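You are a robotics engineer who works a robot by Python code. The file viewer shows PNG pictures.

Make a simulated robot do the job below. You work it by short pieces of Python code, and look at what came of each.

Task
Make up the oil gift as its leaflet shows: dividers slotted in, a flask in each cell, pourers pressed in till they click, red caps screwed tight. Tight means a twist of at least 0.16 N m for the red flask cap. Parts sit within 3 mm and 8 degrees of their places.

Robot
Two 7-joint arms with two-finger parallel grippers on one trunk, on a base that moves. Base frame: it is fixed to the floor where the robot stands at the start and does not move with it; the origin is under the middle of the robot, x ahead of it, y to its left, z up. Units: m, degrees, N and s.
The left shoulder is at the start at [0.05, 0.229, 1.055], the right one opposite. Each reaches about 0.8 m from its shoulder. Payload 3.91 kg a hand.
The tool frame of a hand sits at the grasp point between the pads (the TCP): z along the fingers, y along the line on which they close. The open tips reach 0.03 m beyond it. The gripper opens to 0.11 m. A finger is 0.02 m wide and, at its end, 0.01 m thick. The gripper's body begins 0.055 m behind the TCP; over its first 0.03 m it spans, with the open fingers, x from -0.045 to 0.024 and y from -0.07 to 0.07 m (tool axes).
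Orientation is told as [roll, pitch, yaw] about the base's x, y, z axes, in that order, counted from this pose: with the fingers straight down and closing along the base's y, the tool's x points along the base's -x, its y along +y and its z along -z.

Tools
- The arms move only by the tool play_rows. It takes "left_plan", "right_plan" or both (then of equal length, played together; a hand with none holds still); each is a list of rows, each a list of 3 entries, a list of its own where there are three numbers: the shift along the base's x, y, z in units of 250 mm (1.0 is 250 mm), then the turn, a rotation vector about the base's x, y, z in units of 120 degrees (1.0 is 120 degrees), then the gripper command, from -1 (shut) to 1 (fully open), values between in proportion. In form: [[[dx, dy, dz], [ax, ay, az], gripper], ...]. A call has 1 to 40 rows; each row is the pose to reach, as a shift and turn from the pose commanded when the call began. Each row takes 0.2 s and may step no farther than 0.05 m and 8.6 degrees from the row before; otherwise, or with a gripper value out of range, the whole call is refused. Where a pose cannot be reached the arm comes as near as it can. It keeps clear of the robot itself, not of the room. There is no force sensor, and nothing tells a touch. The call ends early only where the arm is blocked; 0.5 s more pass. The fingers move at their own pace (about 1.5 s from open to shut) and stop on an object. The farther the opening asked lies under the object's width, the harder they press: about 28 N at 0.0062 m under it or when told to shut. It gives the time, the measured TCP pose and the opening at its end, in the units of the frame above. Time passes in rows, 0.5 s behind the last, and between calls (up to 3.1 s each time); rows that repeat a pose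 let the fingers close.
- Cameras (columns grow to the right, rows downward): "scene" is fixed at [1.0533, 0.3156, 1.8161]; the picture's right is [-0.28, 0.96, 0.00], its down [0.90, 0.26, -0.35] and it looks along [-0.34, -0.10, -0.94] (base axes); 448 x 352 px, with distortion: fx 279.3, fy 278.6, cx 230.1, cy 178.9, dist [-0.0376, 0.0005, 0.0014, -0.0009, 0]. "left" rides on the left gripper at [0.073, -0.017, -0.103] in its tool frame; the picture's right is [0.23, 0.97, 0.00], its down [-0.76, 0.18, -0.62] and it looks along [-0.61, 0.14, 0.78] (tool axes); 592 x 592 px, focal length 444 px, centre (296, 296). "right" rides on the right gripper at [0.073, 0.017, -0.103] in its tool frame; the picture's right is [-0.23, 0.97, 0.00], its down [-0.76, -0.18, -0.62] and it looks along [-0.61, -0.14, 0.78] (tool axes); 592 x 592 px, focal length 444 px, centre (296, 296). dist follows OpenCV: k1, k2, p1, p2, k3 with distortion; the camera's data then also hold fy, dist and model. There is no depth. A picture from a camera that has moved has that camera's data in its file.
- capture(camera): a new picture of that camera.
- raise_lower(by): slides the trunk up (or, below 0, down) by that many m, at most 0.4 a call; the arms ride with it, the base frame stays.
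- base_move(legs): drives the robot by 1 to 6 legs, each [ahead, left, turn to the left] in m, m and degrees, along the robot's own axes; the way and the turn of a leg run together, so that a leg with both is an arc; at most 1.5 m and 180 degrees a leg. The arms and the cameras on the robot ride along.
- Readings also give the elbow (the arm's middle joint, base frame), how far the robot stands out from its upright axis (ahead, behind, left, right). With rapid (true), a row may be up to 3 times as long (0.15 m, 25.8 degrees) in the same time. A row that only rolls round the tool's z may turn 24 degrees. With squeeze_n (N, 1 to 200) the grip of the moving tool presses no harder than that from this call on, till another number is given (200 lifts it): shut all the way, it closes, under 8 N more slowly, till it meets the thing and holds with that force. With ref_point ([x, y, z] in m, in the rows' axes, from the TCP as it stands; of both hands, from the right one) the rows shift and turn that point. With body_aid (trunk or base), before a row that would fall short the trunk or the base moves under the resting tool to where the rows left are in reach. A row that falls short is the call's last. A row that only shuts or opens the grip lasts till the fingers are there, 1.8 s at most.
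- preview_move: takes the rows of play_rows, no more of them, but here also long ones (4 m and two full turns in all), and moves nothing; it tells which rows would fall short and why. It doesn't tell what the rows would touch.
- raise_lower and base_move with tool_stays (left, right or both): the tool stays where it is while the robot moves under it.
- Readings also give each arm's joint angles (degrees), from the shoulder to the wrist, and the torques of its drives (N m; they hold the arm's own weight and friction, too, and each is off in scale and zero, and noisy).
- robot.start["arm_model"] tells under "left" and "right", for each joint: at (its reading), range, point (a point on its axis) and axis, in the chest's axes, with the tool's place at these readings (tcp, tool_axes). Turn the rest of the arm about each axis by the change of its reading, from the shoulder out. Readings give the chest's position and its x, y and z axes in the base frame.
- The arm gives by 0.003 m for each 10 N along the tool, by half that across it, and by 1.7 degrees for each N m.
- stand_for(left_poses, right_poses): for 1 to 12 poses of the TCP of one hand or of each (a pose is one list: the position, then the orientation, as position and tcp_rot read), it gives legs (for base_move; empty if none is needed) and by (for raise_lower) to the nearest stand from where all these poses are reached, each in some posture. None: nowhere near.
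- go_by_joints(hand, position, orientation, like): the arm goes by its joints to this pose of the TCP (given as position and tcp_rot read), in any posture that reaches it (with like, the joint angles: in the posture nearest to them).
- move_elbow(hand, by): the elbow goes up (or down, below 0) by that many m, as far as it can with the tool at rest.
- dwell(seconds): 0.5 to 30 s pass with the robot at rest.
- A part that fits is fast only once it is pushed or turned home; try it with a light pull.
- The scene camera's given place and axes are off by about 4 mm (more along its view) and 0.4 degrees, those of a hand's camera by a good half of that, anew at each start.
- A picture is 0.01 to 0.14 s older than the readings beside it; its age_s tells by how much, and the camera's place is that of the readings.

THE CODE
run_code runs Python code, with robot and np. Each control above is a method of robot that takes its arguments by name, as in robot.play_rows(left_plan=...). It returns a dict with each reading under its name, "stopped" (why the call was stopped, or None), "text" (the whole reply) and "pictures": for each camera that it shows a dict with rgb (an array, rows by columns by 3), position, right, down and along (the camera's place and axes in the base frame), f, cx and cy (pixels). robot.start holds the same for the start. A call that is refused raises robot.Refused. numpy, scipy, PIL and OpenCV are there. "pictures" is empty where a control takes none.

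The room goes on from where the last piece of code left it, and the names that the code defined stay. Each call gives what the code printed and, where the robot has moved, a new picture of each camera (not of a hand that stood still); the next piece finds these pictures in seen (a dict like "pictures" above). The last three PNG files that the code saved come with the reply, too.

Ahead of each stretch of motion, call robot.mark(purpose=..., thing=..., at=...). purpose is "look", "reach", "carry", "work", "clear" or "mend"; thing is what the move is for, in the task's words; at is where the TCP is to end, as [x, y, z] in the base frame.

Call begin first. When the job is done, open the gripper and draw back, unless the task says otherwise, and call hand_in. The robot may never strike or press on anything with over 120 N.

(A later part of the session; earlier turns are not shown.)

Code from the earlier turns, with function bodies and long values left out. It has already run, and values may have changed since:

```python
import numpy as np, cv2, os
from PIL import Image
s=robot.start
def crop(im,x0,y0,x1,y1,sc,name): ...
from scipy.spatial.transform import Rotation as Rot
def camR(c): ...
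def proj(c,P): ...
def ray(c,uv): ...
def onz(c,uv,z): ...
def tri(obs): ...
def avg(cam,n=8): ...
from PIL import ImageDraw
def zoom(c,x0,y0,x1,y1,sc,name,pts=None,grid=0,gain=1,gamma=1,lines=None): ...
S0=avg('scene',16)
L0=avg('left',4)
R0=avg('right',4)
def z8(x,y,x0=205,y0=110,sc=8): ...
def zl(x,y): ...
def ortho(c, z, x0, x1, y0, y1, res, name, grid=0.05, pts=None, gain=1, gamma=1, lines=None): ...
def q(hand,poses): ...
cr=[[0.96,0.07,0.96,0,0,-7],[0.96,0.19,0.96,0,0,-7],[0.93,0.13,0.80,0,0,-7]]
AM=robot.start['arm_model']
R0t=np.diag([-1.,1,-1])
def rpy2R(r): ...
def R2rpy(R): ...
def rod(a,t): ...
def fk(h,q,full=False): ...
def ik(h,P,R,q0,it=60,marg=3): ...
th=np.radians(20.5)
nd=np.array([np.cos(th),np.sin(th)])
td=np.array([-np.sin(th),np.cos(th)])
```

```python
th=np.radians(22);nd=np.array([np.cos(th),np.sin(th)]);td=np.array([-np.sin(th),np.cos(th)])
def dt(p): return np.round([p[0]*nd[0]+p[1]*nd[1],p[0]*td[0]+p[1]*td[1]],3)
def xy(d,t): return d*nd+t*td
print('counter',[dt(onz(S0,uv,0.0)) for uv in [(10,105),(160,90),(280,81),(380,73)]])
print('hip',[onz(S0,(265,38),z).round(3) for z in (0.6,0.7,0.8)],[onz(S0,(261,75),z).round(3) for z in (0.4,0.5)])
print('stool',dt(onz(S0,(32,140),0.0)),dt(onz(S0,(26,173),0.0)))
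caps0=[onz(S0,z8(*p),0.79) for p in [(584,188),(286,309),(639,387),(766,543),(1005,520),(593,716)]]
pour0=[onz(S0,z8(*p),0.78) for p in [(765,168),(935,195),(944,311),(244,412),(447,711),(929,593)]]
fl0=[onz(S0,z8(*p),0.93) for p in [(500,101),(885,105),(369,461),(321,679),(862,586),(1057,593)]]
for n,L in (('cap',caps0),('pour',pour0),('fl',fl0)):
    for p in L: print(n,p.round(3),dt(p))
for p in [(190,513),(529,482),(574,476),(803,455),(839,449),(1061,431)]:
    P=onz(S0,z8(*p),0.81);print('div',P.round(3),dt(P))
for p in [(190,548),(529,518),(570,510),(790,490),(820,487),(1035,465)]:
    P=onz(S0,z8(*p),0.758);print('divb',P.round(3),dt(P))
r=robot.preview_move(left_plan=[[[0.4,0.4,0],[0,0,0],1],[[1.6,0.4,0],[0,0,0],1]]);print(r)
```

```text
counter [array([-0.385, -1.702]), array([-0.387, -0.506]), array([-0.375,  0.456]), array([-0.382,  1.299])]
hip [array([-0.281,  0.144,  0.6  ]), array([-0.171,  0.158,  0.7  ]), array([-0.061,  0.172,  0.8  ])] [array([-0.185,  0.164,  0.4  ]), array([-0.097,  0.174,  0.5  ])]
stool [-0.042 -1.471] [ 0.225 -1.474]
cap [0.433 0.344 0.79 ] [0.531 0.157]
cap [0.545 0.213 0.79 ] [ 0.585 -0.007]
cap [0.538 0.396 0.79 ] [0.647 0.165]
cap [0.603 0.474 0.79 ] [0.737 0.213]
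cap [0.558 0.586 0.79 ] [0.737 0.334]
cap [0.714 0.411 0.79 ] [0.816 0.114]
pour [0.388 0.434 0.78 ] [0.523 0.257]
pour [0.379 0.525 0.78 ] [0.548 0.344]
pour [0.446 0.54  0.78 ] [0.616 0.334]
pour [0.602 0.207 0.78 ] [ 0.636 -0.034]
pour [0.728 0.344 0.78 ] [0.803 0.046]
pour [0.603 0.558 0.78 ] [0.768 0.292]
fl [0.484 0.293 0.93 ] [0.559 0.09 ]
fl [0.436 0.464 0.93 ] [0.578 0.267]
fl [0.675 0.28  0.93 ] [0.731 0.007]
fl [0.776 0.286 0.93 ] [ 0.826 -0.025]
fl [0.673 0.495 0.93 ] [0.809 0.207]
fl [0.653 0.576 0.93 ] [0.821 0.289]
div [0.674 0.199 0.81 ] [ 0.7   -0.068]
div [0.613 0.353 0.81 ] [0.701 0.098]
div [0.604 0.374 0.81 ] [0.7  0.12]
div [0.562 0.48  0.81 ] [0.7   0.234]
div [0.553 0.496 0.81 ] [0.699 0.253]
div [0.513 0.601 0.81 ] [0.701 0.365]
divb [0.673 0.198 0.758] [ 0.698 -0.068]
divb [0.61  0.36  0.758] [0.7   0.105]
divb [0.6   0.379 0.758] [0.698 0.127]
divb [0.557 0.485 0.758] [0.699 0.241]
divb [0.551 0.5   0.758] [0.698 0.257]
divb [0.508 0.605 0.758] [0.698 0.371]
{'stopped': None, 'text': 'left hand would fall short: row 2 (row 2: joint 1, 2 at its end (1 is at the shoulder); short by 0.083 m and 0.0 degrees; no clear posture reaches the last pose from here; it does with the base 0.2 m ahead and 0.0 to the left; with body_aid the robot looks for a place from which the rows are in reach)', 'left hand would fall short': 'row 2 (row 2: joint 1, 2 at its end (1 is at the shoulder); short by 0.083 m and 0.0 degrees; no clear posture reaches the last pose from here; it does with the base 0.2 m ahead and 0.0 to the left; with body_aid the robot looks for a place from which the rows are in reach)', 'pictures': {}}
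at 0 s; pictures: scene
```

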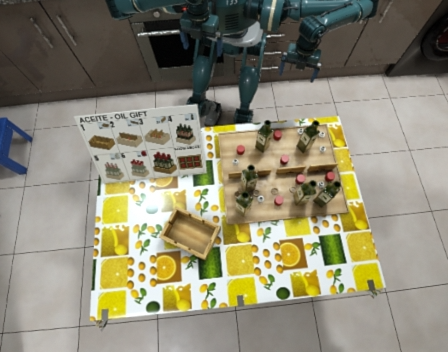

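```python
def Rz(a): return Rot.from_euler('z',a,degrees=True).as_matrix()
def allik(h,P,R,n=40,seed=0):
    rg=np.array(AM[h]['range']);rs=np.random.RandomState(seed);out=[]
    for i in range(n):
        q,e=ik(h,P,R,rs.uniform(rg[:,0],rg[:,1]),it=50)
        if e<1e-3: out.append(q)
    return out
def stand(sd,st,H):
    sh=xy(sd,st);ax=sh-Rz(H)[:2,:2]@np.array([0.05,0.229]);return np.r_[ax,H]
def vprev(stn,rise,poses,hand='left'):
    P0=np.array(robot.start[hand+'_position']);rows=[];
    for p in poses:
        Pl=Rz(-stn[2])@(np.array(p[:3])-[stn[0],stn[1],rise]);yaw=p[3]-stn[2]
        rv=Rot.from_matrix(Rz(yaw)).as_rotvec(degrees=True)
        rows.append([list((Pl-P0)/0.25),list(rv/120),0])
    try: return robot.preview_move(**{hand+'_plan':rows})['text']
    except robot.Refused as e: return 'REF '+str(e)
for H in (-35,-50,-65):
    stn=stand(0.42,-0.03,H);print('H',H,stn.round(3),dt(stn))
    for yaw in (22,112,-68):
      for name,L,z,rise in (('div',[xy(.7,0.0),xy(.7,.18),xy(.7,.31)],0.8,0.1),('fl',fl0,0.92,0.15),('po',pour0,0.78,0.18),('cap',caps0,0.78,0.18)):
        res=[]
        for p in L:
            t=vprev(stn,rise,[[*xy(.7,.1),1.05,yaw],[p[0],p[1],1.05,yaw],[p[0],p[1],z,yaw],[p[0],p[1],1.05,yaw],[0.964,0.18,1.02 if name!='div' else .9,yaw],[0.964,0.18,.93 if name!='div' else .82,yaw]])
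            res.append('ok' if 'would fall short' not in t else t[t.find('(row'):][:60])
        print(' ',yaw,name,res)
```

```text
2, 6 at its end (1 is at the shoulder); short ', '(row 1: joint 2, 6 at its end (1 is at the shoulder); short ', '(row 1: joint 2, 6 at its end (1 is at the shoulder); short ', '(row 1: joint 2, 6 at its end (1 is at the shoulder); short ']
  22 po ['(row 1: joint 2 at its end (1 is at the shoulder); short by ', '(row 1: joint 2 at its end (1 is at the shoulder); short by ', '(row 1: joint 2 at its end (1 is at the shoulder); short by ', '(row 1: joint 2 at its end (1 is at the shoulder); short by ', '(row 1: joint 2 at its end (1 is at the shoulder); short by ', '(row 1: joint 2 at its end (1 is at the shoulder); short by ']
  22 cap ['(row 1: joint 2 at its end (1 is at the shoulder); short by ', '(row 1: joint 2 at its end (1 is at the shoulder); short by ', '(row 1: joint 2 at its end (1 is at the shoulder); short by ', '(row 1: joint 2 at its end (1 is at the shoulder); short by ', '(row 1: joint 2 at its end (1 is at the shoulder); short by ', '(row 1: joint 2 at its end (1 is at the shoulder); short by ']
  112 div ['(row 1: joint 2, 6 at its end (1 is at the shoulder); short ', '(row 1: joint 2, 6 at its end (1 is at the shoulder); short ', '(row 1: joint 2, 6 at its end (1 is at the shoulder); short ']
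  112 fl ['(row 1: joint 2, 6 at its end (1 is at the shoulder); short ', '(row 1: joint 2, 6 at its end (1 is at the shoulder); short ', '(row 1: joint 2, 6 at its end (1 is at the shoulder); short ', '(row 1: joint 2, 6 at its end (1 is at the shoulder); short ', '(row 1: joint 2, 6 at its end (1 is at the shoulder); short ', '(row 1: joint 2, 6 at its end (1 is at the shoulder); short ']
  112 po ['(row 1: joint 2, 6 at its end (1 is at the shoulder); short ', '(row 1: joint 2, 6 at its end (1 is at the shoulder); short ', '(row 1: joint 2, 6 at its end (1 is at the shoulder); short ', '(row 1: joint 2, 6 at its end (1 is at the shoulder); short ', '(row 1: joint 2, 6 at its end (1 is at the shoulder); short ', '(row 1: joint 2, 6 at its end (1 is at the shoulder); short ']
  112 cap ['(row 1: joint 2, 6 at its end (1 is at the shoulder); short ', '(row 1: joint 2, 6 at its end (1 is at the shoulder); short ', '(row 1: joint 2, 6 at its end (1 is at the shoulder); short ', '(row 1: joint 2, 6 at its end (1 is at the shoulder); short ', '(row 1: joint 2, 6 at its end (1 is at the shoulder); short ', '(row 1: joint 2, 6 at its end (1 is at the shoulder); short ']
  -68 div ['(row 1: joint 2, 6 at its end (1 is at the shoulder); short ', '(row 1: joint 2, 6 at its end (1 is at the shoulder); short ', '(row 1: joint 2, 6 at its end (1 is at the shoulder); short ']
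  -68 fl ['(row 1: joint 2, 6 at its end (1 is at the shoulder); short ', '(row 1: joint 2, 6 at its end (1 is at the shoulder); short ', '(row 1: joint 2, 6 at its end (1 is at the shoulder); short ', '(row 1: joint 2, 6 at its end (1 is at the shoulder); short ', '(row 1: joint 2, 6 at its end (1 is at the shoulder); short ', '(row 1: joint 2, 6 at its end (1 is at the shoulder); short ']
  -68 po ['(row 1: joint 2, 6 at its end (1 is at the shoulder); short ', '(row 1: joint 2, 6 at its end (1 is at the shoulder); short ', '(row 1: joint 2, 6 at its end (1 is at the shoulder); short ', '(row 1: joint 2, 6 at its end (1 is at the shoulder); short ', '(row 1: joint 2, 6 at its end (1 is at the shoulder); short ', '(row 1: joint 2, 6 at its end (1 is at the shoulder); short ']
  -68 cap ['(row 1: joint 2, 6 at its end (1 is at the shoulder); short ', '(row 1: joint 2, 6 at its end (1 is at the shoulder); short ', '(row 1: joint 2, 6 at its end (1 is at the shoulder); short ', '(row 1: joint 2, 6 at its end (1 is at the shoulder); short ', '(row 1: joint 2, 6 at its end (1 is at the shoulder); short ', '(row 1: joint 2, 6 at its end (1 is at the shoulder); short ']
H -65 [  0.172   0.078 -65.   ] [0.189 0.008]
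  22 div ['(row 1: joint 2, 6 at its end (1 is at the shoulder); short ', '(row 1: joint 2, 6 at its end (1 is at the shoulder); short ', '(row 1: joint 2, 6 at its end (1 is at the shoulder); short ']
  22 fl ['(row 1: joint 2, 4, 6 at its end (1 is at the shoulder); sho', '(row 1: joint 2, 4, 6 at its end (1 is at the shoulder); sho', '(row 1: joint 2, 4, 6 at its end (1 is at the shoulder); sho', '(row 1: joint 2, 4, 6 at its end (1 is at the shoulder); sho', '(row 1: joint 2, 4, 6 at its end (1 is at the shoulder); sho', '(row 1: joint 2, 4, 6 at its end (1 is at the shoulder); sho']
  22 po ['(row 1: joint 4 at its end (1 is at the shoulder); short by ', '(row 1: joint 4 at its end (1 is at the shoulder); short by ', '(row 1: joint 4 at its end (1 is at the shoulder); short by ', '(row 1: joint 4 at its end (1 is at the shoulder); short by ', '(row 1: joint 4 at its end (1 is at the shoulder); short by ', '(row 1: joint 4 at its end (1 is at the shoulder); short by ']
  22 cap ['(row 1: joint 4 at its end (1 is at the shoulder); short by ', '(row 1: joint 4 at its end (1 is at the shoulder); short by ', '(row 1: joint 4 at its end (1 is at the shoulder); short by ', '(row 1: joint 4 at its end (1 is at the shoulder); short by ', '(row 1: joint 4 at its end (1 is at the shoulder); short by ', '(row 1: joint 4 at its end (1 is at the shoulder); short by ']
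  112 div ['(row 1: joint 2, 6 at its end (1 is at the shoulder); short ', '(row 1: joint 2, 6 at its end (1 is at the shoulder); short ', '(row 1: joint 2, 6 at its end (1 is at the shoulder); short ']
  112 fl ['(row 1: joint 2, 4, 6 at its end (1 is at the shoulder); sho', '(row 1: joint 2, 4, 6 at its end (1 is at the shoulder); sho', '(row 1: joint 2, 4, 6 at its end (1 is at the shoulder); sho', '(row 1: joint 2, 4, 6 at its end (1 is at the shoulder); sho', '(row 1: joint 2, 4, 6 at its end (1 is at the shoulder); sho', '(row 1: joint 2, 4, 6 at its end (1 is at the shoulder); sho']
  112 po ['(row 1: joint 2, 4, 6 at its end (1 is at the shoulder); sho', '(row 1: joint 2, 4, 6 at its end (1 is at the shoulder); sho', '(row 1: joint 2, 4, 6 at its end (1 is at the shoulder); sho', '(row 1: joint 2, 4, 6 at its end (1 is at the shoulder); sho', '(row 1: joint 2, 4, 6 at its end (1 is at the shoulder); sho', '(row 1: joint 2, 4, 6 at its end (1 is at the shoulder); sho']
  112 cap ['(row 1: joint 2, 4, 6 at its end (1 is at the shoulder); sho', '(row 1: joint 2, 4, 6 at its end (1 is at the shoulder); sho', '(row 1: joint 2, 4, 6 at its end (1 is at the shoulder); sho', '(row 1: joint 2, 4, 6 at its end (1 is at the shoulder); sho', '(row 1: joint 2, 4, 6 at its end (1 is at the shoulder); sho', '(row 1: joint 2, 4, 6 at its end (1 is at the shoulder); sho']
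  -68 div ['(row 1: joint 2, 6 at its end (1 is at the shoulder); short ', '(row 1: joint 2, 6 at its end (1 is at the shoulder); short ', '(row 1: joint 2, 6 at its end (1 is at the shoulder); short ']
  -68 fl ['(row 1: joint 2, 4, 6 at its end (1 is at the shoulder); sho', '(row 1: joint 2, 4, 6 at its end (1 is at the shoulder); sho', '(row 1: joint 2, 4, 6 at its end (1 is at the shoulder); sho', '(row 1: joint 2, 4, 6 at its end (1 is at the shoulder); sho', '(row 1: joint 2, 4, 6 at its end (1 is at the shoulder); sho', '(row 1: joint 2, 4, 6 at its end (1 is at the shoulder); sho']
  -68 po ['(row 1: joint 2, 4, 6 at its end (1 is at the shoulder); sho', '(row 1: joint 2, 4, 6 at its end (1 is at the shoulder); sho', '(row 1: joint 2, 4, 6 at its end (1 is at the shoulder); sho', '(row 1: joint 2, 4, 6 at its end (1 is at the shoulder); sho', '(row 1: joint 2, 4, 6 at its end (1 is at the shoulder); sho', '(row 1: joint 2, 4, 6 at its end (1 is at the shoulder); sho']
  -68 cap ['(row 1: joint 2, 4, 6 at its end (1 is at the shoulder); sho', '(row 1: joint 2, 4, 6 at its end (1 is at the shoulder); sho', '(row 1: joint 2, 4, 6 at its end (1 is at the shoulder); sho', '(row 1: joint 2, 4, 6 at its end (1 is at the shoulder); sho', '(row 1: joint 2, 4, 6 at its end (1 is at the shoulder); sho', '(row 1: joint 2, 4, 6 at its end (1 is at the shoulder); sho']
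at 0 s; pictures: scene
```

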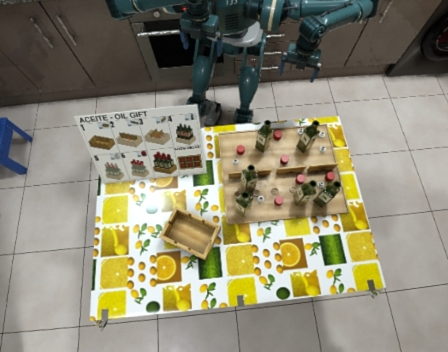

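```python
np.set_printoptions(precision=4,suppress=True,linewidth=170)
Z={}
for h in AM:
    p,r,pts,ax=fk(h,np.zeros(7),True);print(h,p,'\n',r,'\n',np.c_[pts,ax]);Z[h]=(p,r,pts,ax)
```

```text
left [ 0.0501  0.229  -0.8001] 
 [[-1.     -0.0001  0.0001]
 [-0.0001  1.     -0.0001]
 [-0.0001 -0.0001 -1.    ]] 
 [[ 0.05    0.1646  0.      0.     -1.      0.    ]
 [ 0.05    0.229   0.      1.      0.      0.0001]
 [ 0.05    0.229  -0.093  -0.0001 -0.0001  1.    ]
 [ 0.07    0.229  -0.31    0.0001 -1.     -0.    ]
 [ 0.0501  0.229  -0.4061 -0.0001 -0.      1.    ]
 [ 0.0502  0.229  -0.6101  0.0001 -1.      0.    ]
 [ 0.0502  0.229  -0.6651 -0.0001  0.0001  1.    ]]
right [ 0.05   -0.229  -0.8001] 
 [[-1.      0.0001  0.    ]
 [ 0.0001  1.     -0.0001]
 [-0.     -0.0001 -1.    ]] 
 [[ 0.05   -0.1646  0.      0.     -1.      0.    ]
 [ 0.05   -0.229   0.     -1.      0.     -0.0001]
 [ 0.05   -0.229  -0.093   0.     -0.0001 -1.    ]
 [ 0.07   -0.2291 -0.31   -0.     -1.      0.0001]
 [ 0.0499 -0.229  -0.406   0.0001  0.     -1.    ]
 [ 0.0499 -0.2291 -0.6101  0.     -1.      0.    ]
 [ 0.05   -0.229  -0.6651  0.     -0.0001 -1.    ]]
at 0 s; pictures: none, as the robot has not moved
```

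```python
import warnings; warnings.filterwarnings('ignore')
RG=np.array(AM['left']['range']);MY=np.diag([1,-1.,1])
def Ry(a): return Rot.from_euler('y',a,degrees=True).as_matrix()
def wrap(a): return (np.array(a)+180)%360-180
def aik(h,P,R,step=5):
    # P in chest frame. returns array rows: q1..q7, swivel, elbow xyz, margin(1..6)
    if h=='right': P=MY@P;R=MY@R@MY
    S=np.array([0.05,0.229,0]);W=P-0.19*R[:,2]-S;D=np.linalg.norm(W)
    l1=np.hypot(.31,.02);l2=np.hypot(.30,.02)
    c=(D*D-l1*l1-l2*l2)/(2*l1*l2)
    if abs(c)>1: return np.zeros((0,12))
    q4=np.degrees(np.arccos(c)+np.arctan(.02/.31)+np.arctan(.02/.30))
    e0=np.array([.02,0,-.31]);w0=e0+Ry(-q4)@np.array([-.02,0,-.30])
    a0=w0/D;b0=e0-(e0@a0)*a0;b0/=np.linalg.norm(b0);B0=np.c_[a0,b0,np.cross(a0,b0)]
    a=W/D;u=np.array([0,0,1.])-a[2]*a;u/=np.linalg.norm(u);v=np.cross(a,u)
    ph=np.radians(np.arange(-180,180,step));b=np.outer(np.cos(ph),u)+np.outer(np.sin(ph),v)
    B=np.stack([np.tile(a,(len(ph),1)),b,np.cross(a,b)],2);Rs=B@B0.T
    E=Rs@e0+S
    es=Rot.from_matrix(Rs).as_euler('YXZ',degrees=True)
    Rw=np.transpose(Rs@Ry(-q4),(0,2,1))@(R@R0t.T)
    ew=Rot.from_matrix(Rw).as_euler('ZYZ',degrees=True)
    out=[]
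    for s in (np.c_[-es[:,0],es[:,1],es[:,2]],np.c_[wrap(-es[:,0]+180),wrap(180-es[:,1]),wrap(es[:,2]+180)]):
        for w in (np.c_[ew[:,0],-ew[:,1],ew[:,2]],np.c_[wrap(ew[:,0]+180),ew[:,1],wrap(ew[:,2]+180)]):
            Q=np.c_[s,np.full(len(ph),q4),w]
            m=np.minimum(Q-RG[:,0],RG[:,1]-Q)[:,:6].min(1)
            out.append(np.c_[Q,np.degrees(ph),E@(MY if h=='right' else np.eye(3)),m][m>0])
    return np.vstack(out)
for h in AM:
    p,r=fk(h,AM[h]['at']);A=aik(h,p,r,1);i=np.abs(A[:,:7]-AM[h]['at']).sum(1).argmin();print(A[i].round(2))
def standh(h,sd,st,H):
    sh=xy(sd,st);ax=sh-Rz(H)[:2,:2]@np.array([0.05,0.229 if h=='left' else -0.229]);return np.r_[ax,H]
def toch(stn,zc,P,R): 
    M=Rz(-stn[2]);return M@(np.array(P)-[stn[0],stn[1],zc]),M@R
cells=[np.array([0.929,0.128])+Rz(-7.5)[:2,:2]@[a,b] for a in (-.028,.028) for b in (-.056,0,.056)]
def study(h,sd,st,H,zs=(1.15,1.22,1.28,1.28)):
    stn=standh(h,sd,st,H);print(h,sd,st,H,'axis',dt(stn))
    for (name,L,z,zc_),zc in zip((('div',[xy(.7,0.0),xy(.7,.18),xy(.7,.31)],(0.8,.9),(0.81,.88)),('fl',fl0,(0.92,1.05),(0.92,1.05)),('po',pour0,(0.78,0.98),(.94,.98)),('cap',caps0,(0.78,1.0),(.94,1.))),zs):
        def best(p,z):
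            A=aik(h,*toch(stn,zc,[p[0],p[1],z],R0t));
            if len(A)==0: return -1
            A=A[A[:,10]+zc>1.03]
            return int(A[:,11].max()) if len(A) else -1
        print('  ',name,[[best(p,k) for k in z] for p in L],'|',[[best(p,k) for k in zc_] for p in (cells[0],cells[3],cells[5])])
for H in (-20,-35,-50,-65): study('left',0.42,-0.03,H)
for H in (70,85,100,115): study('right',0.42,-0.03,H)
```

```text
[ 30.32 103.68  -8.2  131.31 114.14 -98.67  38.55 -89.     0.03   0.53   0.07  12.69]
[113.39   8.82 -72.05  90.3  -65.22 109.73 -90.37 -88.     0.33  -0.26   0.13   5.27]
left 0.42 -0.03 -20 axis [ 0.23  -0.167]
   div [[20, 12], [32, 27], [35, 49]] | [[44, 38], [43, 39], [39, 38]]
   fl [[-1, -1], [27, 23], [22, 18], [43, 39], [38, 47], [38, 44]] | [[40, 32], [41, 30], [41, 29]]
   po [[47, 20], [41, 40], [31, 45], [32, 3], [65, 39], [49, 38]] | [[44, 40], [43, 41], [39, 41]]
   cap [[21, 1], [26, -1], [46, 18], [36, 40], [45, 44], [67, 39]] | [[44, 39], [43, 40], [39, 39]]
left 0.42 -0.03 -35 axis [ 0.201 -0.113]
   div [[20, 12], [34, 27], [46, 48]] | [[45, 38], [45, 39], [39, 38]]
   fl [[-1, -1], [27, 23], [22, 18], [43, 35], [39, 44], [44, 40]] | [[40, 29], [41, 30], [41, 34]]
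   po [[40, 20], [35, 40], [42, 45], [32, 3], [62, 38], [47, 46]] | [[45, 40], [45, 41], [39, 41]]
   cap [[32, 1], [26, -1], [38, 18], [34, 40], [45, 50], [56, 40]] | [[45, 39], [45, 40], [39, 39]]
left 0.42 -0.03 -50 axis [ 0.187 -0.053]
   div [[20, 12], [34, 27], [37, 41]] | [[47, 38], [46, 39], [39, 38]]
   fl [[-1, -1], [27, 23], [22, 18], [38, 39], [49, 40], [47, 35]] | [[44, 37], [41, 36], [43, 35]]
   po [[38, 20], [34, 40], [37, 45], [32, 3], [35, 37], [41, 51]] | [[47, 44], [46, 41], [39, 43]]
   cap [[32, 1], [26, -1], [41, 18], [42, 40], [36, 44], [35, 44]] | [[47, 39], [46, 40], [39, 39]]
left 0.42 -0.03 -65 axis [0.189 0.008]
   div [[20, 12], [34, 27], [42, 31]] | [[41, 47], [46, 39], [39, 47]]
   fl [[-1, -1], [27, 0], [22, 18], [39, 39], [48, 34], [43, 6]] | [[50, 41], [44, 38], [44, 39]]
   po [[34, 20], [30, 38], [30, 42], [32, 3], [32, 39], [33, 44]] | [[41, 50], [46, 44], [39, 44]]
   cap [[32, 1], [26, -1], [41, 18], [35, 40], [30, 39], [38, 46]] | [[41, 48], [46, 40], [39, 46]]
right 0.42 -0.03 70 axis [0.216 0.086]
   div [[20, 12], [34, 27], [42, 37]] | [[43, 41], [46, 45], [39, 38]]
   fl [[-1, -1], [27, 23], [22, 18], [43, 38], [41, 30], [40, 32]] | [[38, 46], [48, 43], [43, 38]]
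   po [[46, 20], [42, 39], [47, 41], [32, 3], [65, 39], [49, 41]] | [[43, 38], [46, 48], [39, 43]]
   cap [[32, 1], [26, -1], [46, 18], [56, 40], [45, 39], [61, 40]] | [[43, 39], [46, 46], [39, 41]]
right 0.42 -0.03 85 axis [0.193 0.029]
   div [[20, 12], [34, 27], [45, 37]] | [[38, 44], [46, 43], [39, 45]]
   fl [[-1, -1], [27, 23], [22, 18], [39, 38], [41, 28], [40, 29]] | [[41, 41], [42, 39], [44, 41]]
   po [[47, 20], [51, 40], [53, 42], [32, 3], [65, 39], [49, 41]] | [[38, 41], [46, 42], [39, 44]]
   cap [[32, 1], [26, -1], [46, 18], [59, 40], [45, 39], [65, 45]] | [[38, 44], [46, 42], [39, 46]]
right 0.42 -0.03 100 axis [ 0.186 -0.031]
   div [[20, 12], [34, 27], [45, 37]] | [[46, 47], [35, 43], [39, 45]]
   fl [[-1, -1], [27, 23], [22, 18], [38, 39], [41, 37], [43, 30]] | [[48, 38], [46, 32], [44, 35]]
   po [[47, 20], [55, 40], [56, 42], [30, 3], [62, 38], [49, 41]] | [[46, 48], [35, 46], [39, 44]]
   cap [[32, 1], [26, -1], [46, 18], [65, 40], [45, 39], [67, 42]] | [[46, 50], [35, 46], [39, 45]]
right 0.42 -0.03 115 axis [ 0.194 -0.092]
   div [[20, 12], [34, 27], [49, 41]] | [[7, 41], [46, 39], [39, 40]]
   fl [[-1, -1], [27, 23], [22, 18], [42, 39], [45, 42], [43, 40]] | [[47, 29], [44, 23], [19, 27]]
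   po [[47, 20], [59, 40], [62, 42], [32, 3], [35, 38], [49, 44]] | [[15, 47], [46, 44], [39, 19]]
   cap [[32, 1], [26, -1], [46, 18], [68, 40], [45, 39], [62, 40]] | [[15, 42], [46, 40], [39, 37]]
at 0 s; pictures: none, as the robot has not moved
```

```python
for z in (0.755,0.76):
    a=onz(L0,zl(741,251),z);b=onz(L0,zl(664,295),z);print('f2',a,b,np.linalg.norm(a-b),np.degrees(np.arctan2(*(b-a)[[1,0]])))
    a=onz(L0,zl(344,263),z);b=onz(L0,zl(425,304),z);print('f1',a,b,np.linalg.norm(a-b),np.degrees(np.arctan2(*(b-a)[[1,0]])))
    for p in [(404,297),(466,340),(734,288),(787,342)]: print(onz(S0,z8(*p),z))
zoom(L0,320,215,460,400,6,'a.png',grid=10)
zoom(R0,460,240,570,350,8,'b.png',grid=10,gamma=0.8)
zoom(S0,220,155,275,222,16,'c.png',grid=5,gamma=0.7)
```

```text
f2 [0.424  0.4696 0.755 ] [0.4579 0.4415 0.755 ] 0.04393634970342538 -39.65604760138345
f1 [0.4735 0.2877 0.755 ] [0.49   0.3281 0.755 ] 0.04364649429566599 67.73439277209503
[0.5036 0.2675 0.755 ]
[0.5191 0.3051 0.755 ]
[0.4494 0.4352 0.755 ]
[0.473  0.4684 0.755 ]
f2 [0.4207 0.4677 0.76  ] [0.4541 0.4401 0.76  ] 0.04328889391646082 -39.65604760138343
f1 [0.4695 0.2885 0.76  ] [0.4858 0.3283 0.76  ] 0.043003309882231514 67.73439277209505
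[0.5062 0.2677 0.76  ]
[0.5216 0.3052 0.76  ]
[0.4522 0.4347 0.76  ]
[0.4757 0.4677 0.76  ]
at 0 s; pictures: a.png, b.png, c.png
```

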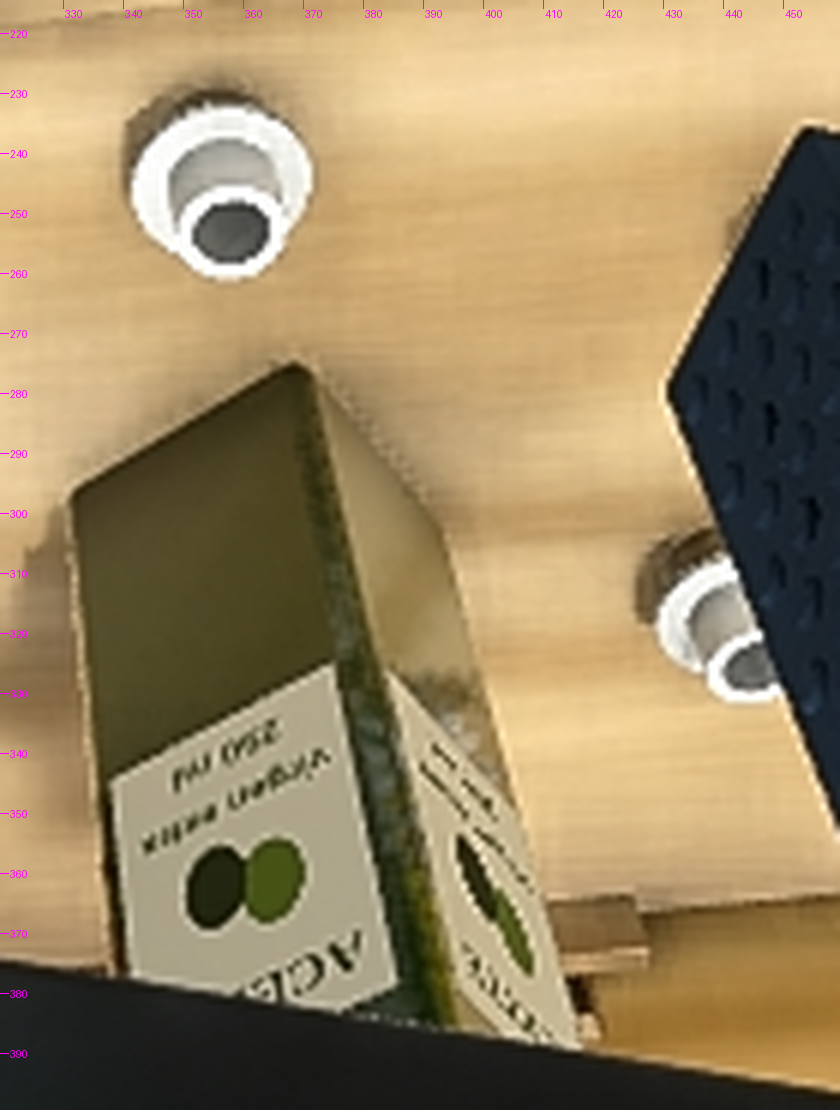

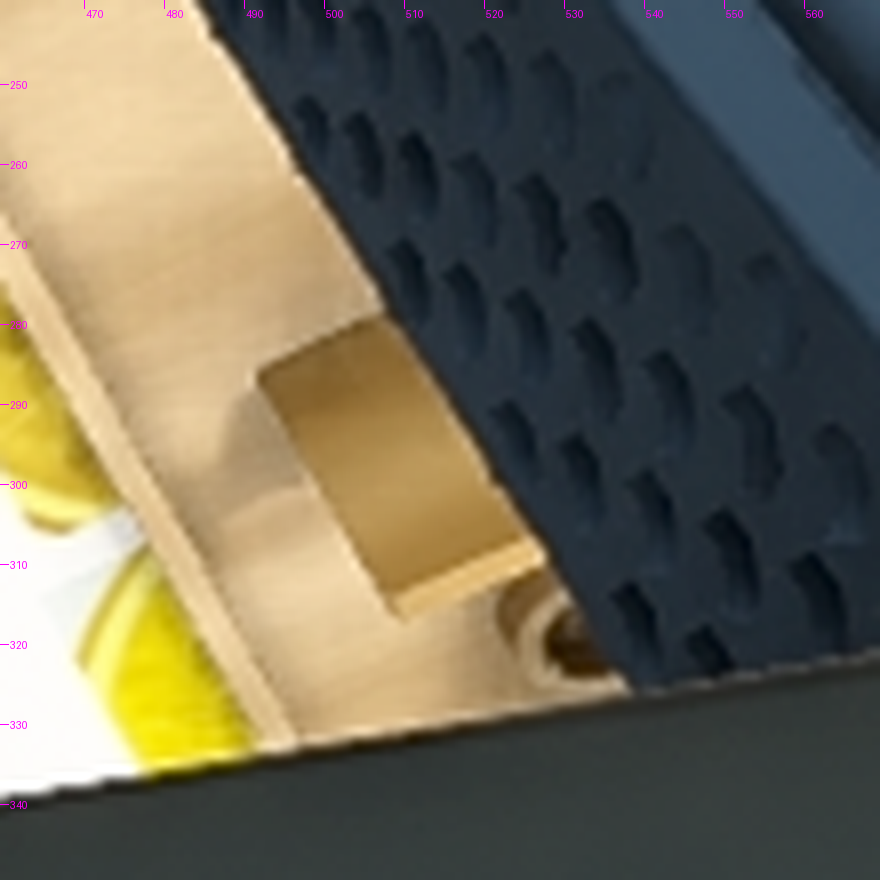

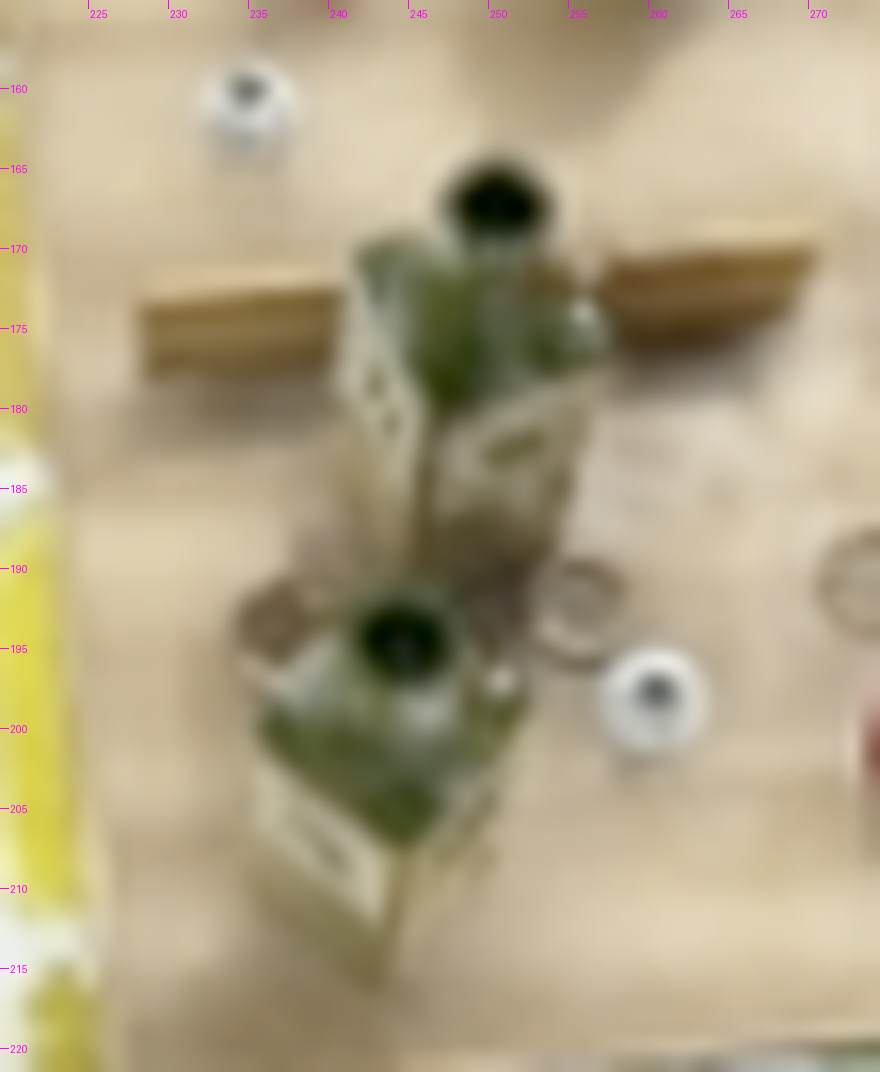

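```python
def boxlines(P,R,lo,hi):
    c=np.array([[x,y,z] for x in (lo[0],hi[0]) for y in (lo[1],hi[1]) for z in (lo[2],hi[2])])@R.T+P
    return [c[[a,b]] for a,b in [(0,1),(2,3),(4,5),(6,7),(0,2),(1,3),(4,6),(5,7),(0,4),(1,5),(2,6),(3,7)]]
for h,b,n in (('left',(265,5,345,90),'a.png'),('right',(165,0,245,70),'b.png')):
    P=np.array(s[h+'_position']);R=rpy2R(s[h+'_tcp_rot'])
    Ls=boxlines(P,R,[-.045,-.07,-.085],[.024,.07,-.055])
    zoom(S0,*b,12,n,gamma=0.6,lines=[proj(S0,l) for l in Ls],pts=proj(S0,[P,s['pictures'][h]['position'],P-0.19*R[:,2]]))
```

```text
at 0 s; pictures: a.png, b.png
```

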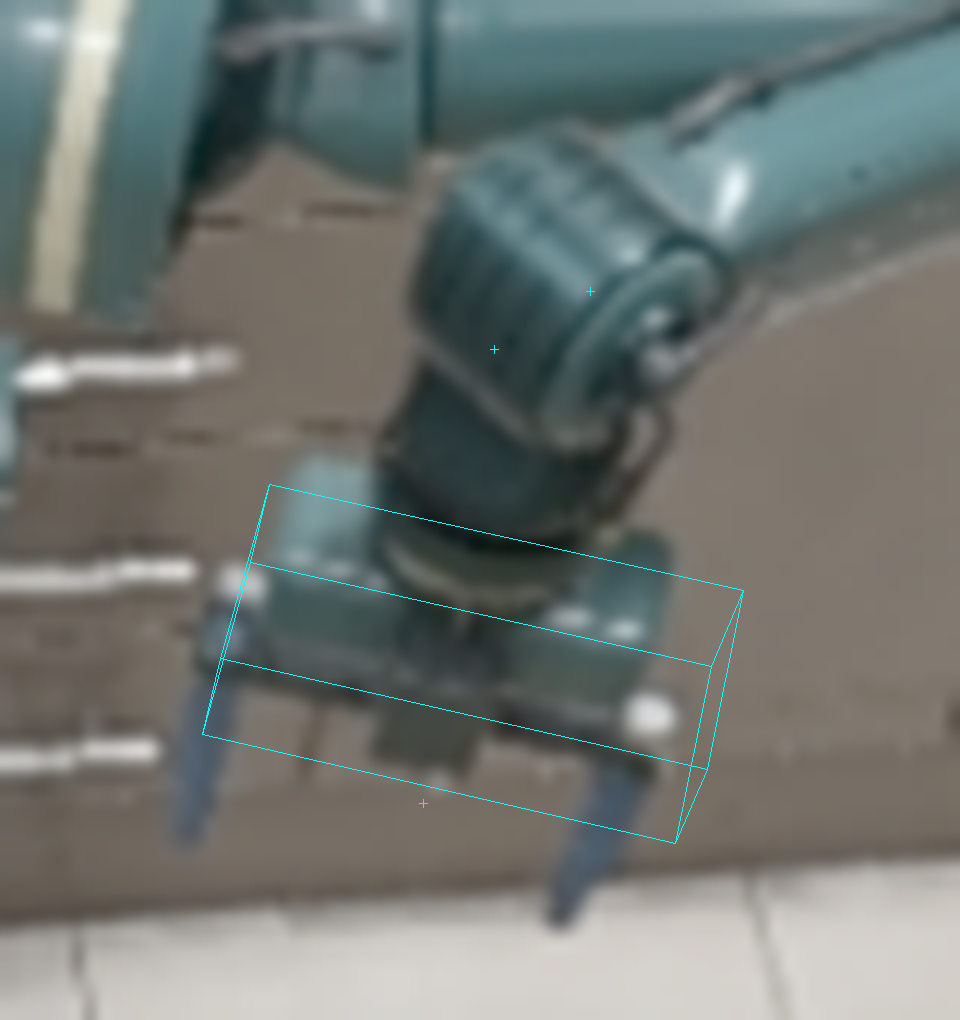

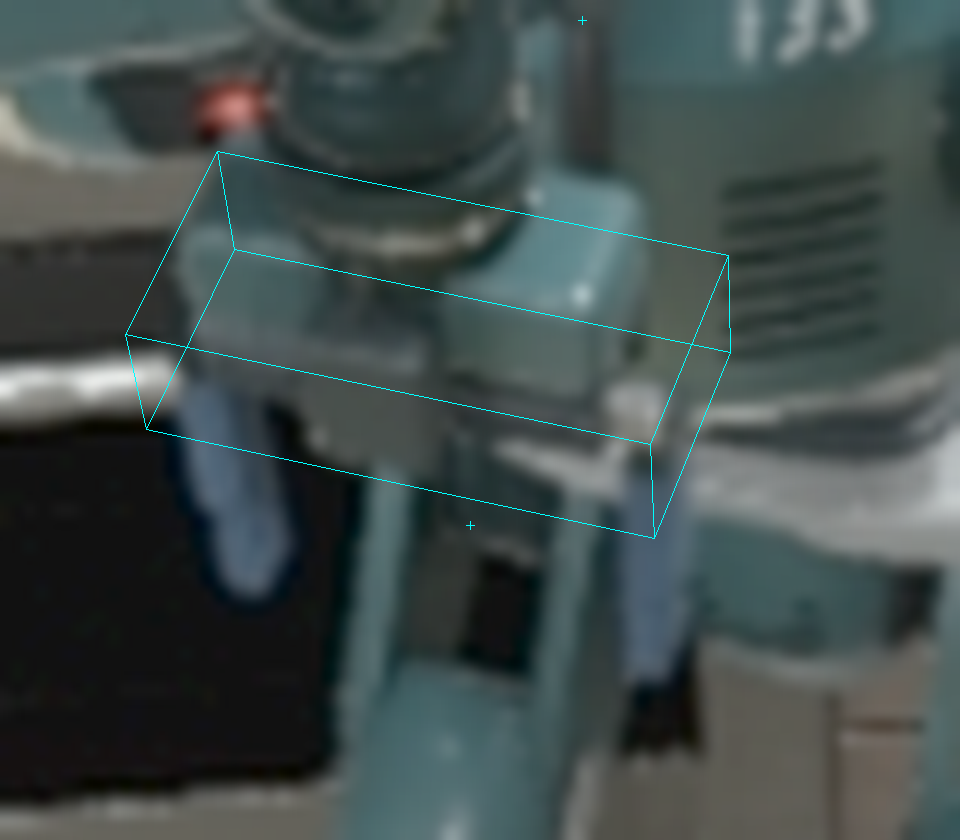

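```python
stn=standh('right',0.425,-0.08,85);print(stn,dt(stn))
t_=np.radians(85.1);V=np.array([[np.sin(t_),-(1-np.cos(t_))],[1-np.cos(t_),np.sin(t_)]])/t_
al=np.linalg.solve(V,stn[:2]-[0.0034,0.0018]);print(al)
robot.mark(purpose='reach',thing='long divider',at=[0.62,0.33,0.80])
r=robot.raise_lower(by=0.155);print(r['text'])
r=robot.base_move(legs=[[float(al[0]),float(al[1]),85.1]]);print(r['text'])
ST=r
```

```text
[ 0.1915  0.0552 85.    ] [ 0.198 -0.021]
[ 0.1919 -0.0965]
time: 2.5
left_position: [0.2733, 0.3619, 1.1438]
left_tcp_rot: [0.0, 0.0, 0.0]
left_opening: 0.1099
left_joint angles: [30.4, 103.8, -8.2, 131.3, 114.2, -98.7, 38.5]
left_joint torques: [4.1, 7.92, 4.01, -1.78, 0.17, -0.05, 0.06]
left_elbow: [0.0329, 0.5302, 1.2799]
right_position: [0.3526, 0.023, 1.2558]
right_tcp_rot: [0.0, 0.0, -0.2]
right_opening: 0.1101
right_joint angles: [113.3, 8.8, -72.0, 90.3, -65.3, 109.8, -90.4]
right_joint torques: [13.19, 2.05, 5.47, -1.95, 0.01, 0.17, -0.02]
right_elbow: [0.3313, -0.2574, 1.3349]
trunk travel left (down, up): [-0.43, 0.073]
robot x, y, heading: [0.0034, 0.0018, -0.1]
stands out: [0.406, 0.295, 0.601, 0.318]
chest position: [-0.0004, 0.0004, 1.2092]
chest axes: [[1.0, 0.0, -0.0001], [0.0, 1.0, -0.0001], [0.0001, 0.0001, 1.0]]
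time: 10.9
left_position: [-0.1406, 0.3634, 1.1433]
left_tcp_rot: [0.0, 0.0, 82.9]
left_opening: 0.1099
left_joint angles: [30.4, 103.8, -8.1, 131.3, 114.3, -98.7, 38.5]
left_joint torques: [3.92, 7.46, 3.68, -1.5, 0.08, 0.05, 0.08]
left_elbow: [-0.3337, 0.1471, 1.2795]
right_position: [0.2063, 0.4018, 1.2582]
right_tcp_rot: [0.1, 0.1, 82.9]
right_opening: 0.1101
right_joint angles: [113.3, 8.8, -71.9, 90.2, -65.3, 109.9, -90.4]
right_joint torques: [12.32, 2.51, 4.93, -1.89, -0.03, 0.08, 0.01]
right_elbow: [0.4833, 0.3455, 1.3366]
trunk travel left (down, up): [-0.429, 0.074]
robot x, y, heading: [0.1856, 0.0502, 83.0]
stands out: [0.405, 0.295, 0.601, 0.318]
chest position: [0.1856, 0.0495, 1.2099]
chest axes: [[0.1227, 0.9924, 0.0], [-0.9924, 0.1227, 0.0], [0.0, 0.0, 1.0]]
stopped in leg 1: the robot was blocked (the scanner: something stands in the base's way); the commanded pose is now the measured one
at 11 s; pictures: scene, right, left
```

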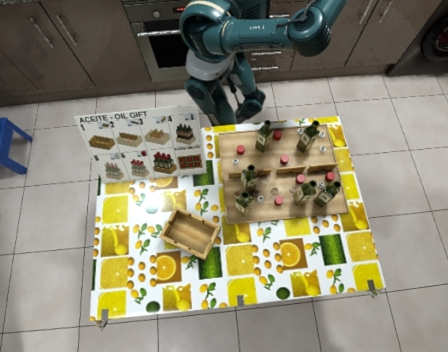

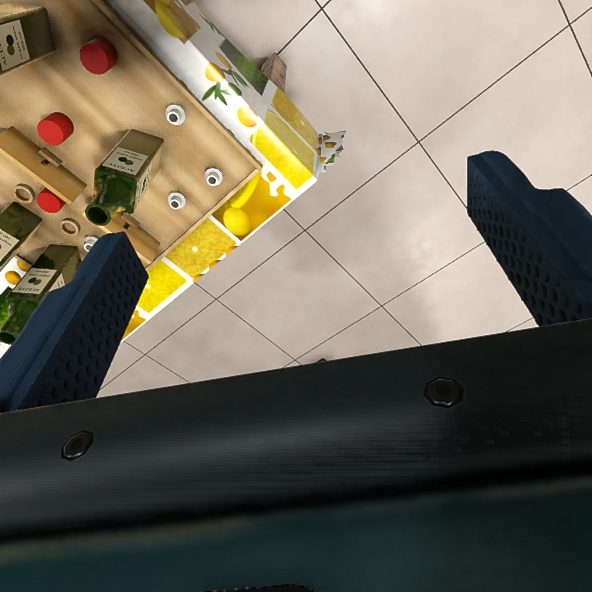

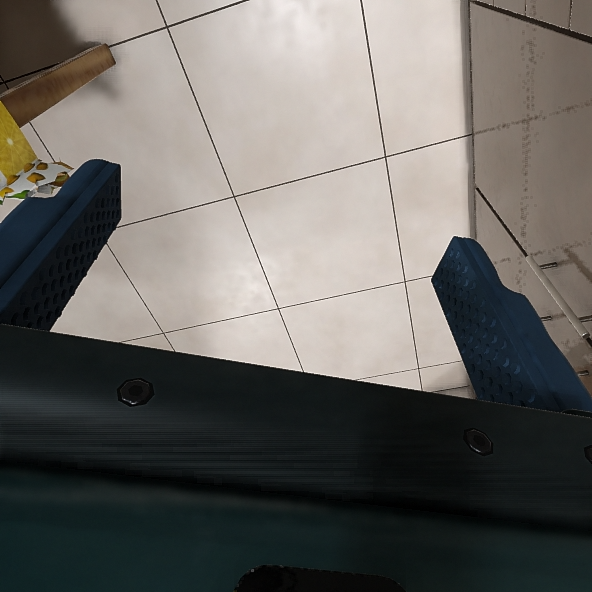

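```python
VIEWS=[]
def snap(tag,r=None,n=4):
    c=avg('right',n);c['tag']=tag;c['cmd']=CMD.copy()
    rr=r if r is not None else LAST
    c['P']=np.array(rr['right_position']);c['rpy']=np.array(rr['right_tcp_rot']);c['q']=np.array(rr['right_joint angles']);c['open']=rr['right_opening']
    VIEWS.append(c);return c
LAST=ST
CMD=np.r_[ST['right_position'],0,0,82.95]   # x y z roll pitch yaw
GRIP=0.11
def g2(w): return float(np.clip(2*w/0.11-1,-1,1))
def blend(W,rad):
    W=[np.array(w,float) for w in W];out=[W[0]]
    if np.isscalar(rad): rad=[rad]*len(W)
    for i in range(1,len(W)-1):
        a,b,c=W[i-1],W[i],W[i+1];la=max(np.linalg.norm((b-a)[:3]),1e-9);lc=max(np.linalg.norm((c-b)[:3]),1e-9)
        p=b+(a-b)*min(rad[i]/la,0.5 if i>1 else 0.95);q_=b+(c-b)*min(rad[i]/lc,0.5 if i<len(W)-2 else 0.95)
        out+=list(np.linspace(out[-1],p,30)[1:])
        out+=[(1-u)**2*p+2*u*(1-u)*b+u*u*q_ for u in np.linspace(0,1,30)[1:]]
    out+=list(np.linspace(out[-1],W[-1],30)[1:]);return np.array(out)
def plan(W,v=0.042,w=7.5,rad=0.05,g=None,vend=None,vstart=None,start=None):
    # W: list of 6-vectors (or 7 with opening). returns rows of 7-vectors
    cur=np.r_[CMD,GRIP] if start is None else np.array(start);WW=[cur]
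    for x in W: WW.append(np.r_[x,(WW[-1][6] if g is None else g)] if len(x)==6 else np.array(x,float))
    D=blend(WW,rad if np.isscalar(rad) else [0]+list(rad)+[0])
    dp=np.linalg.norm(np.diff(D[:,:3],axis=0),axis=1);dr=np.linalg.norm(np.diff(D[:,3:6],axis=0),axis=1)
    sp=np.r_[0,np.cumsum(dp)];mid=(sp[1:]+sp[:-1])/2
    vv=np.minimum(v,np.minimum((vstart or 0.012)+0.55*mid,(vend or 0.008)+0.45*(sp[-1]-mid)))
    sr=np.r_[0,np.cumsum(dr)];mr=(sr[1:]+sr[:-1])/2
    ww=np.minimum(w,np.minimum(3+0.7*mr,3+0.7*(sr[-1]-mr)))
    T=np.r_[0,np.cumsum(np.maximum(np.maximum(dp/vv,dr/ww),1e-6))]
    n=max(int(np.ceil(T[-1])),1);ts=np.linspace(0,T[-1],n+1)[1:]
    return np.array([np.interp(ts,T,D[:,k]) for k in range(7)]).T
def torows(X):
    Rc=rpy2R(CMD[3:]);rows=[]
    for x in X:
        rv=Rot.from_matrix(rpy2R(x[3:6])@Rc.T).as_rotvec(degrees=True)
        rows.append([[float(a) for a in (x[:3]-CMD[:3])/0.25],[float(a) for a in rv/120],g2(x[6])])
    return rows
LOG=[]
def show(r):
    print('t',r['time'],'pos',r['right_position'],'rot',r['right_tcp_rot'],'open',r['right_opening'],'| err mm',((np.array(r['right_position'])-CMD[:3])*1000).round(1),'rot',wrap(np.array(r['right_tcp_rot'])-CMD[3:]).round(1))
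    print('  q',r['right_joint angles'],'tq',r['right_joint torques'],'elbow',dt(r['right_elbow']),r['right_elbow'][2],'chest',r['chest position'])
    if r['stopped']: print('  STOPPED',r['stopped'])
    for l in r['text'].split('\n'):
        if 'short' in l or 'block' in l: print('  !',l)
def play(X,**kw):
    global CMD,GRIP,LAST
    X=np.array(X)
    for i in range(0,len(X),40):
        Y=X[i:i+40];r=robot.play_rows(right_plan=torows(Y),**kw);LAST=r
        CMD=Y[-1,:6].copy();GRIP=Y[-1,6];LOG.append((CMD.copy(),r));show(r)
        if r['stopped'] or 'short' in r['text']: print(r['text']);raise RuntimeError('stopped')
    return r
def prev(X):
    X=np.array(X)
    if len(X)>40: X=X[np.unique(np.linspace(0,len(X)-1,40).round().astype(int))]
    print(len(X),'rows;',robot.preview_move(right_plan=torows(X))['text'])
def P_(d,t,z,yaw,pitch=0,w=None,roll=0):
    p=[*xy(d,t),z,roll,pitch,yaw];return np.array(p+([] if w is None else [w]))
R1=snap('afterdrive');S1=avg('scene',8)
X=plan([P_(0.52,0.36,1.19,10,0,0.08),P_(0.66,0.31,1.08,-68,0,0.03)],rad=0.15);prev(X)
X2=plan([P_(0.70,0.12,1.0,-68,-10),P_(0.70,0.07,0.81,-68,-12),P_(0.70,0.07,1.02,-68,-12),[0.936,0.185,1.02,0,-12,-97],[0.936,0.185,0.81,0,-12,-97]],start=X[-1]);prev(np.r_[X,X2])
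```

```text
22 rows; every row is in reach
40 rows; every row is in reach
at 11 s; pictures: scene
```

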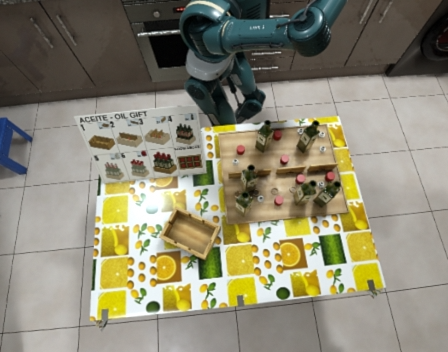

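```python
robot.mark(purpose='reach',thing='long divider',at=[0.62,0.33,0.81])
X=plan([P_(0.52,0.36,1.19,10,0,0.11),P_(0.68,0.30,1.07,-68,0,0.11)],rad=0.15)
play(X);V1=snap('tray1')
zoom(V1,0,0,592,420,2,'a.png',grid=20)
```

```text
t 15.6 pos [0.5183, 0.5321, 1.0693] rot [0.0, 0.0, -68.2] open 0.1101 | err mm [ 0.2 -0.8 -0.7] rot [ 0.   0.  -0.2]
  q [111.3, 45.1, -113.0, 85.9, -74.6, 83.7, 8.1] tq [14.15, -1.0, 5.83, -1.43, -0.02, 0.21, 0.06] elbow [0.7   0.001] 1.2847 chest [0.1857, 0.0495, 1.2098]
at 16 s; pictures: scene, right, a.png
```

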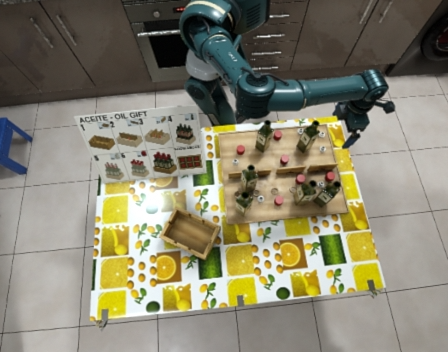

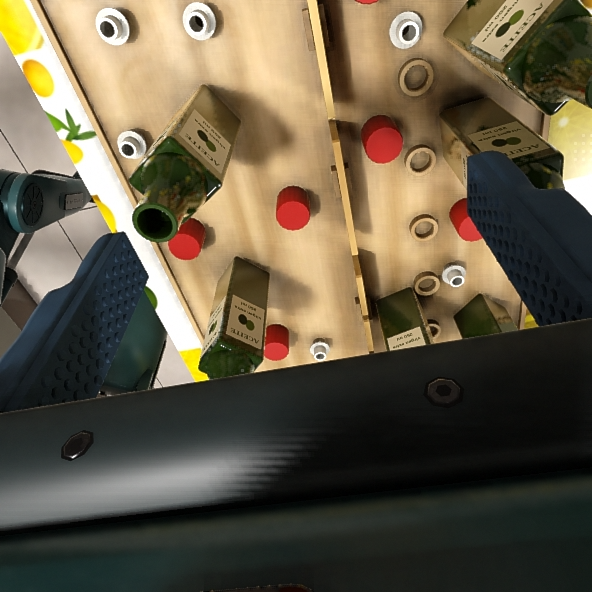

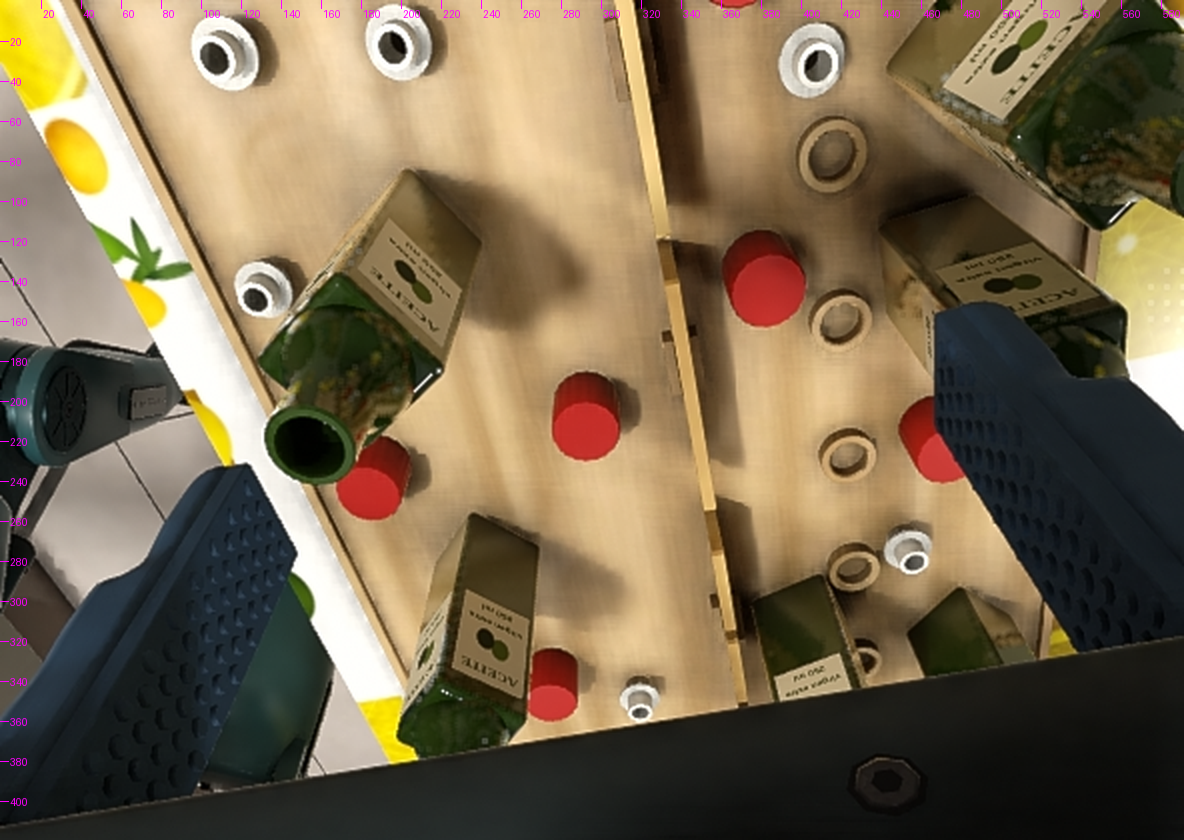

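```python
X=plan([P_(0.70,0.115,0.96,-68,-12,0.03)])
play(X);V2=snap('div1')
zoom(V2,0,0,592,420,2,'a.png',grid=20)
zoom(R1,0,0,300,350,3,'b.png',grid=20)
```

```text
t 17.7 pos [0.6063, 0.3689, 0.9601] rot [-0.1, -11.7, -68.0] open 0.0302 | err mm [0.4 0.  0.1] rot [-0.1  0.3  0. ]
  q [109.3, 71.4, -124.9, 110.5, -88.3, 84.0, 7.8] tq [8.99, -2.81, 5.56, -0.26, -0.03, 0.21, 0.02] elbow [ 0.722 -0.133] 1.2389 chest [0.1856, 0.0495, 1.2102]
at 18 s; pictures: scene, right, a.png, b.png
```

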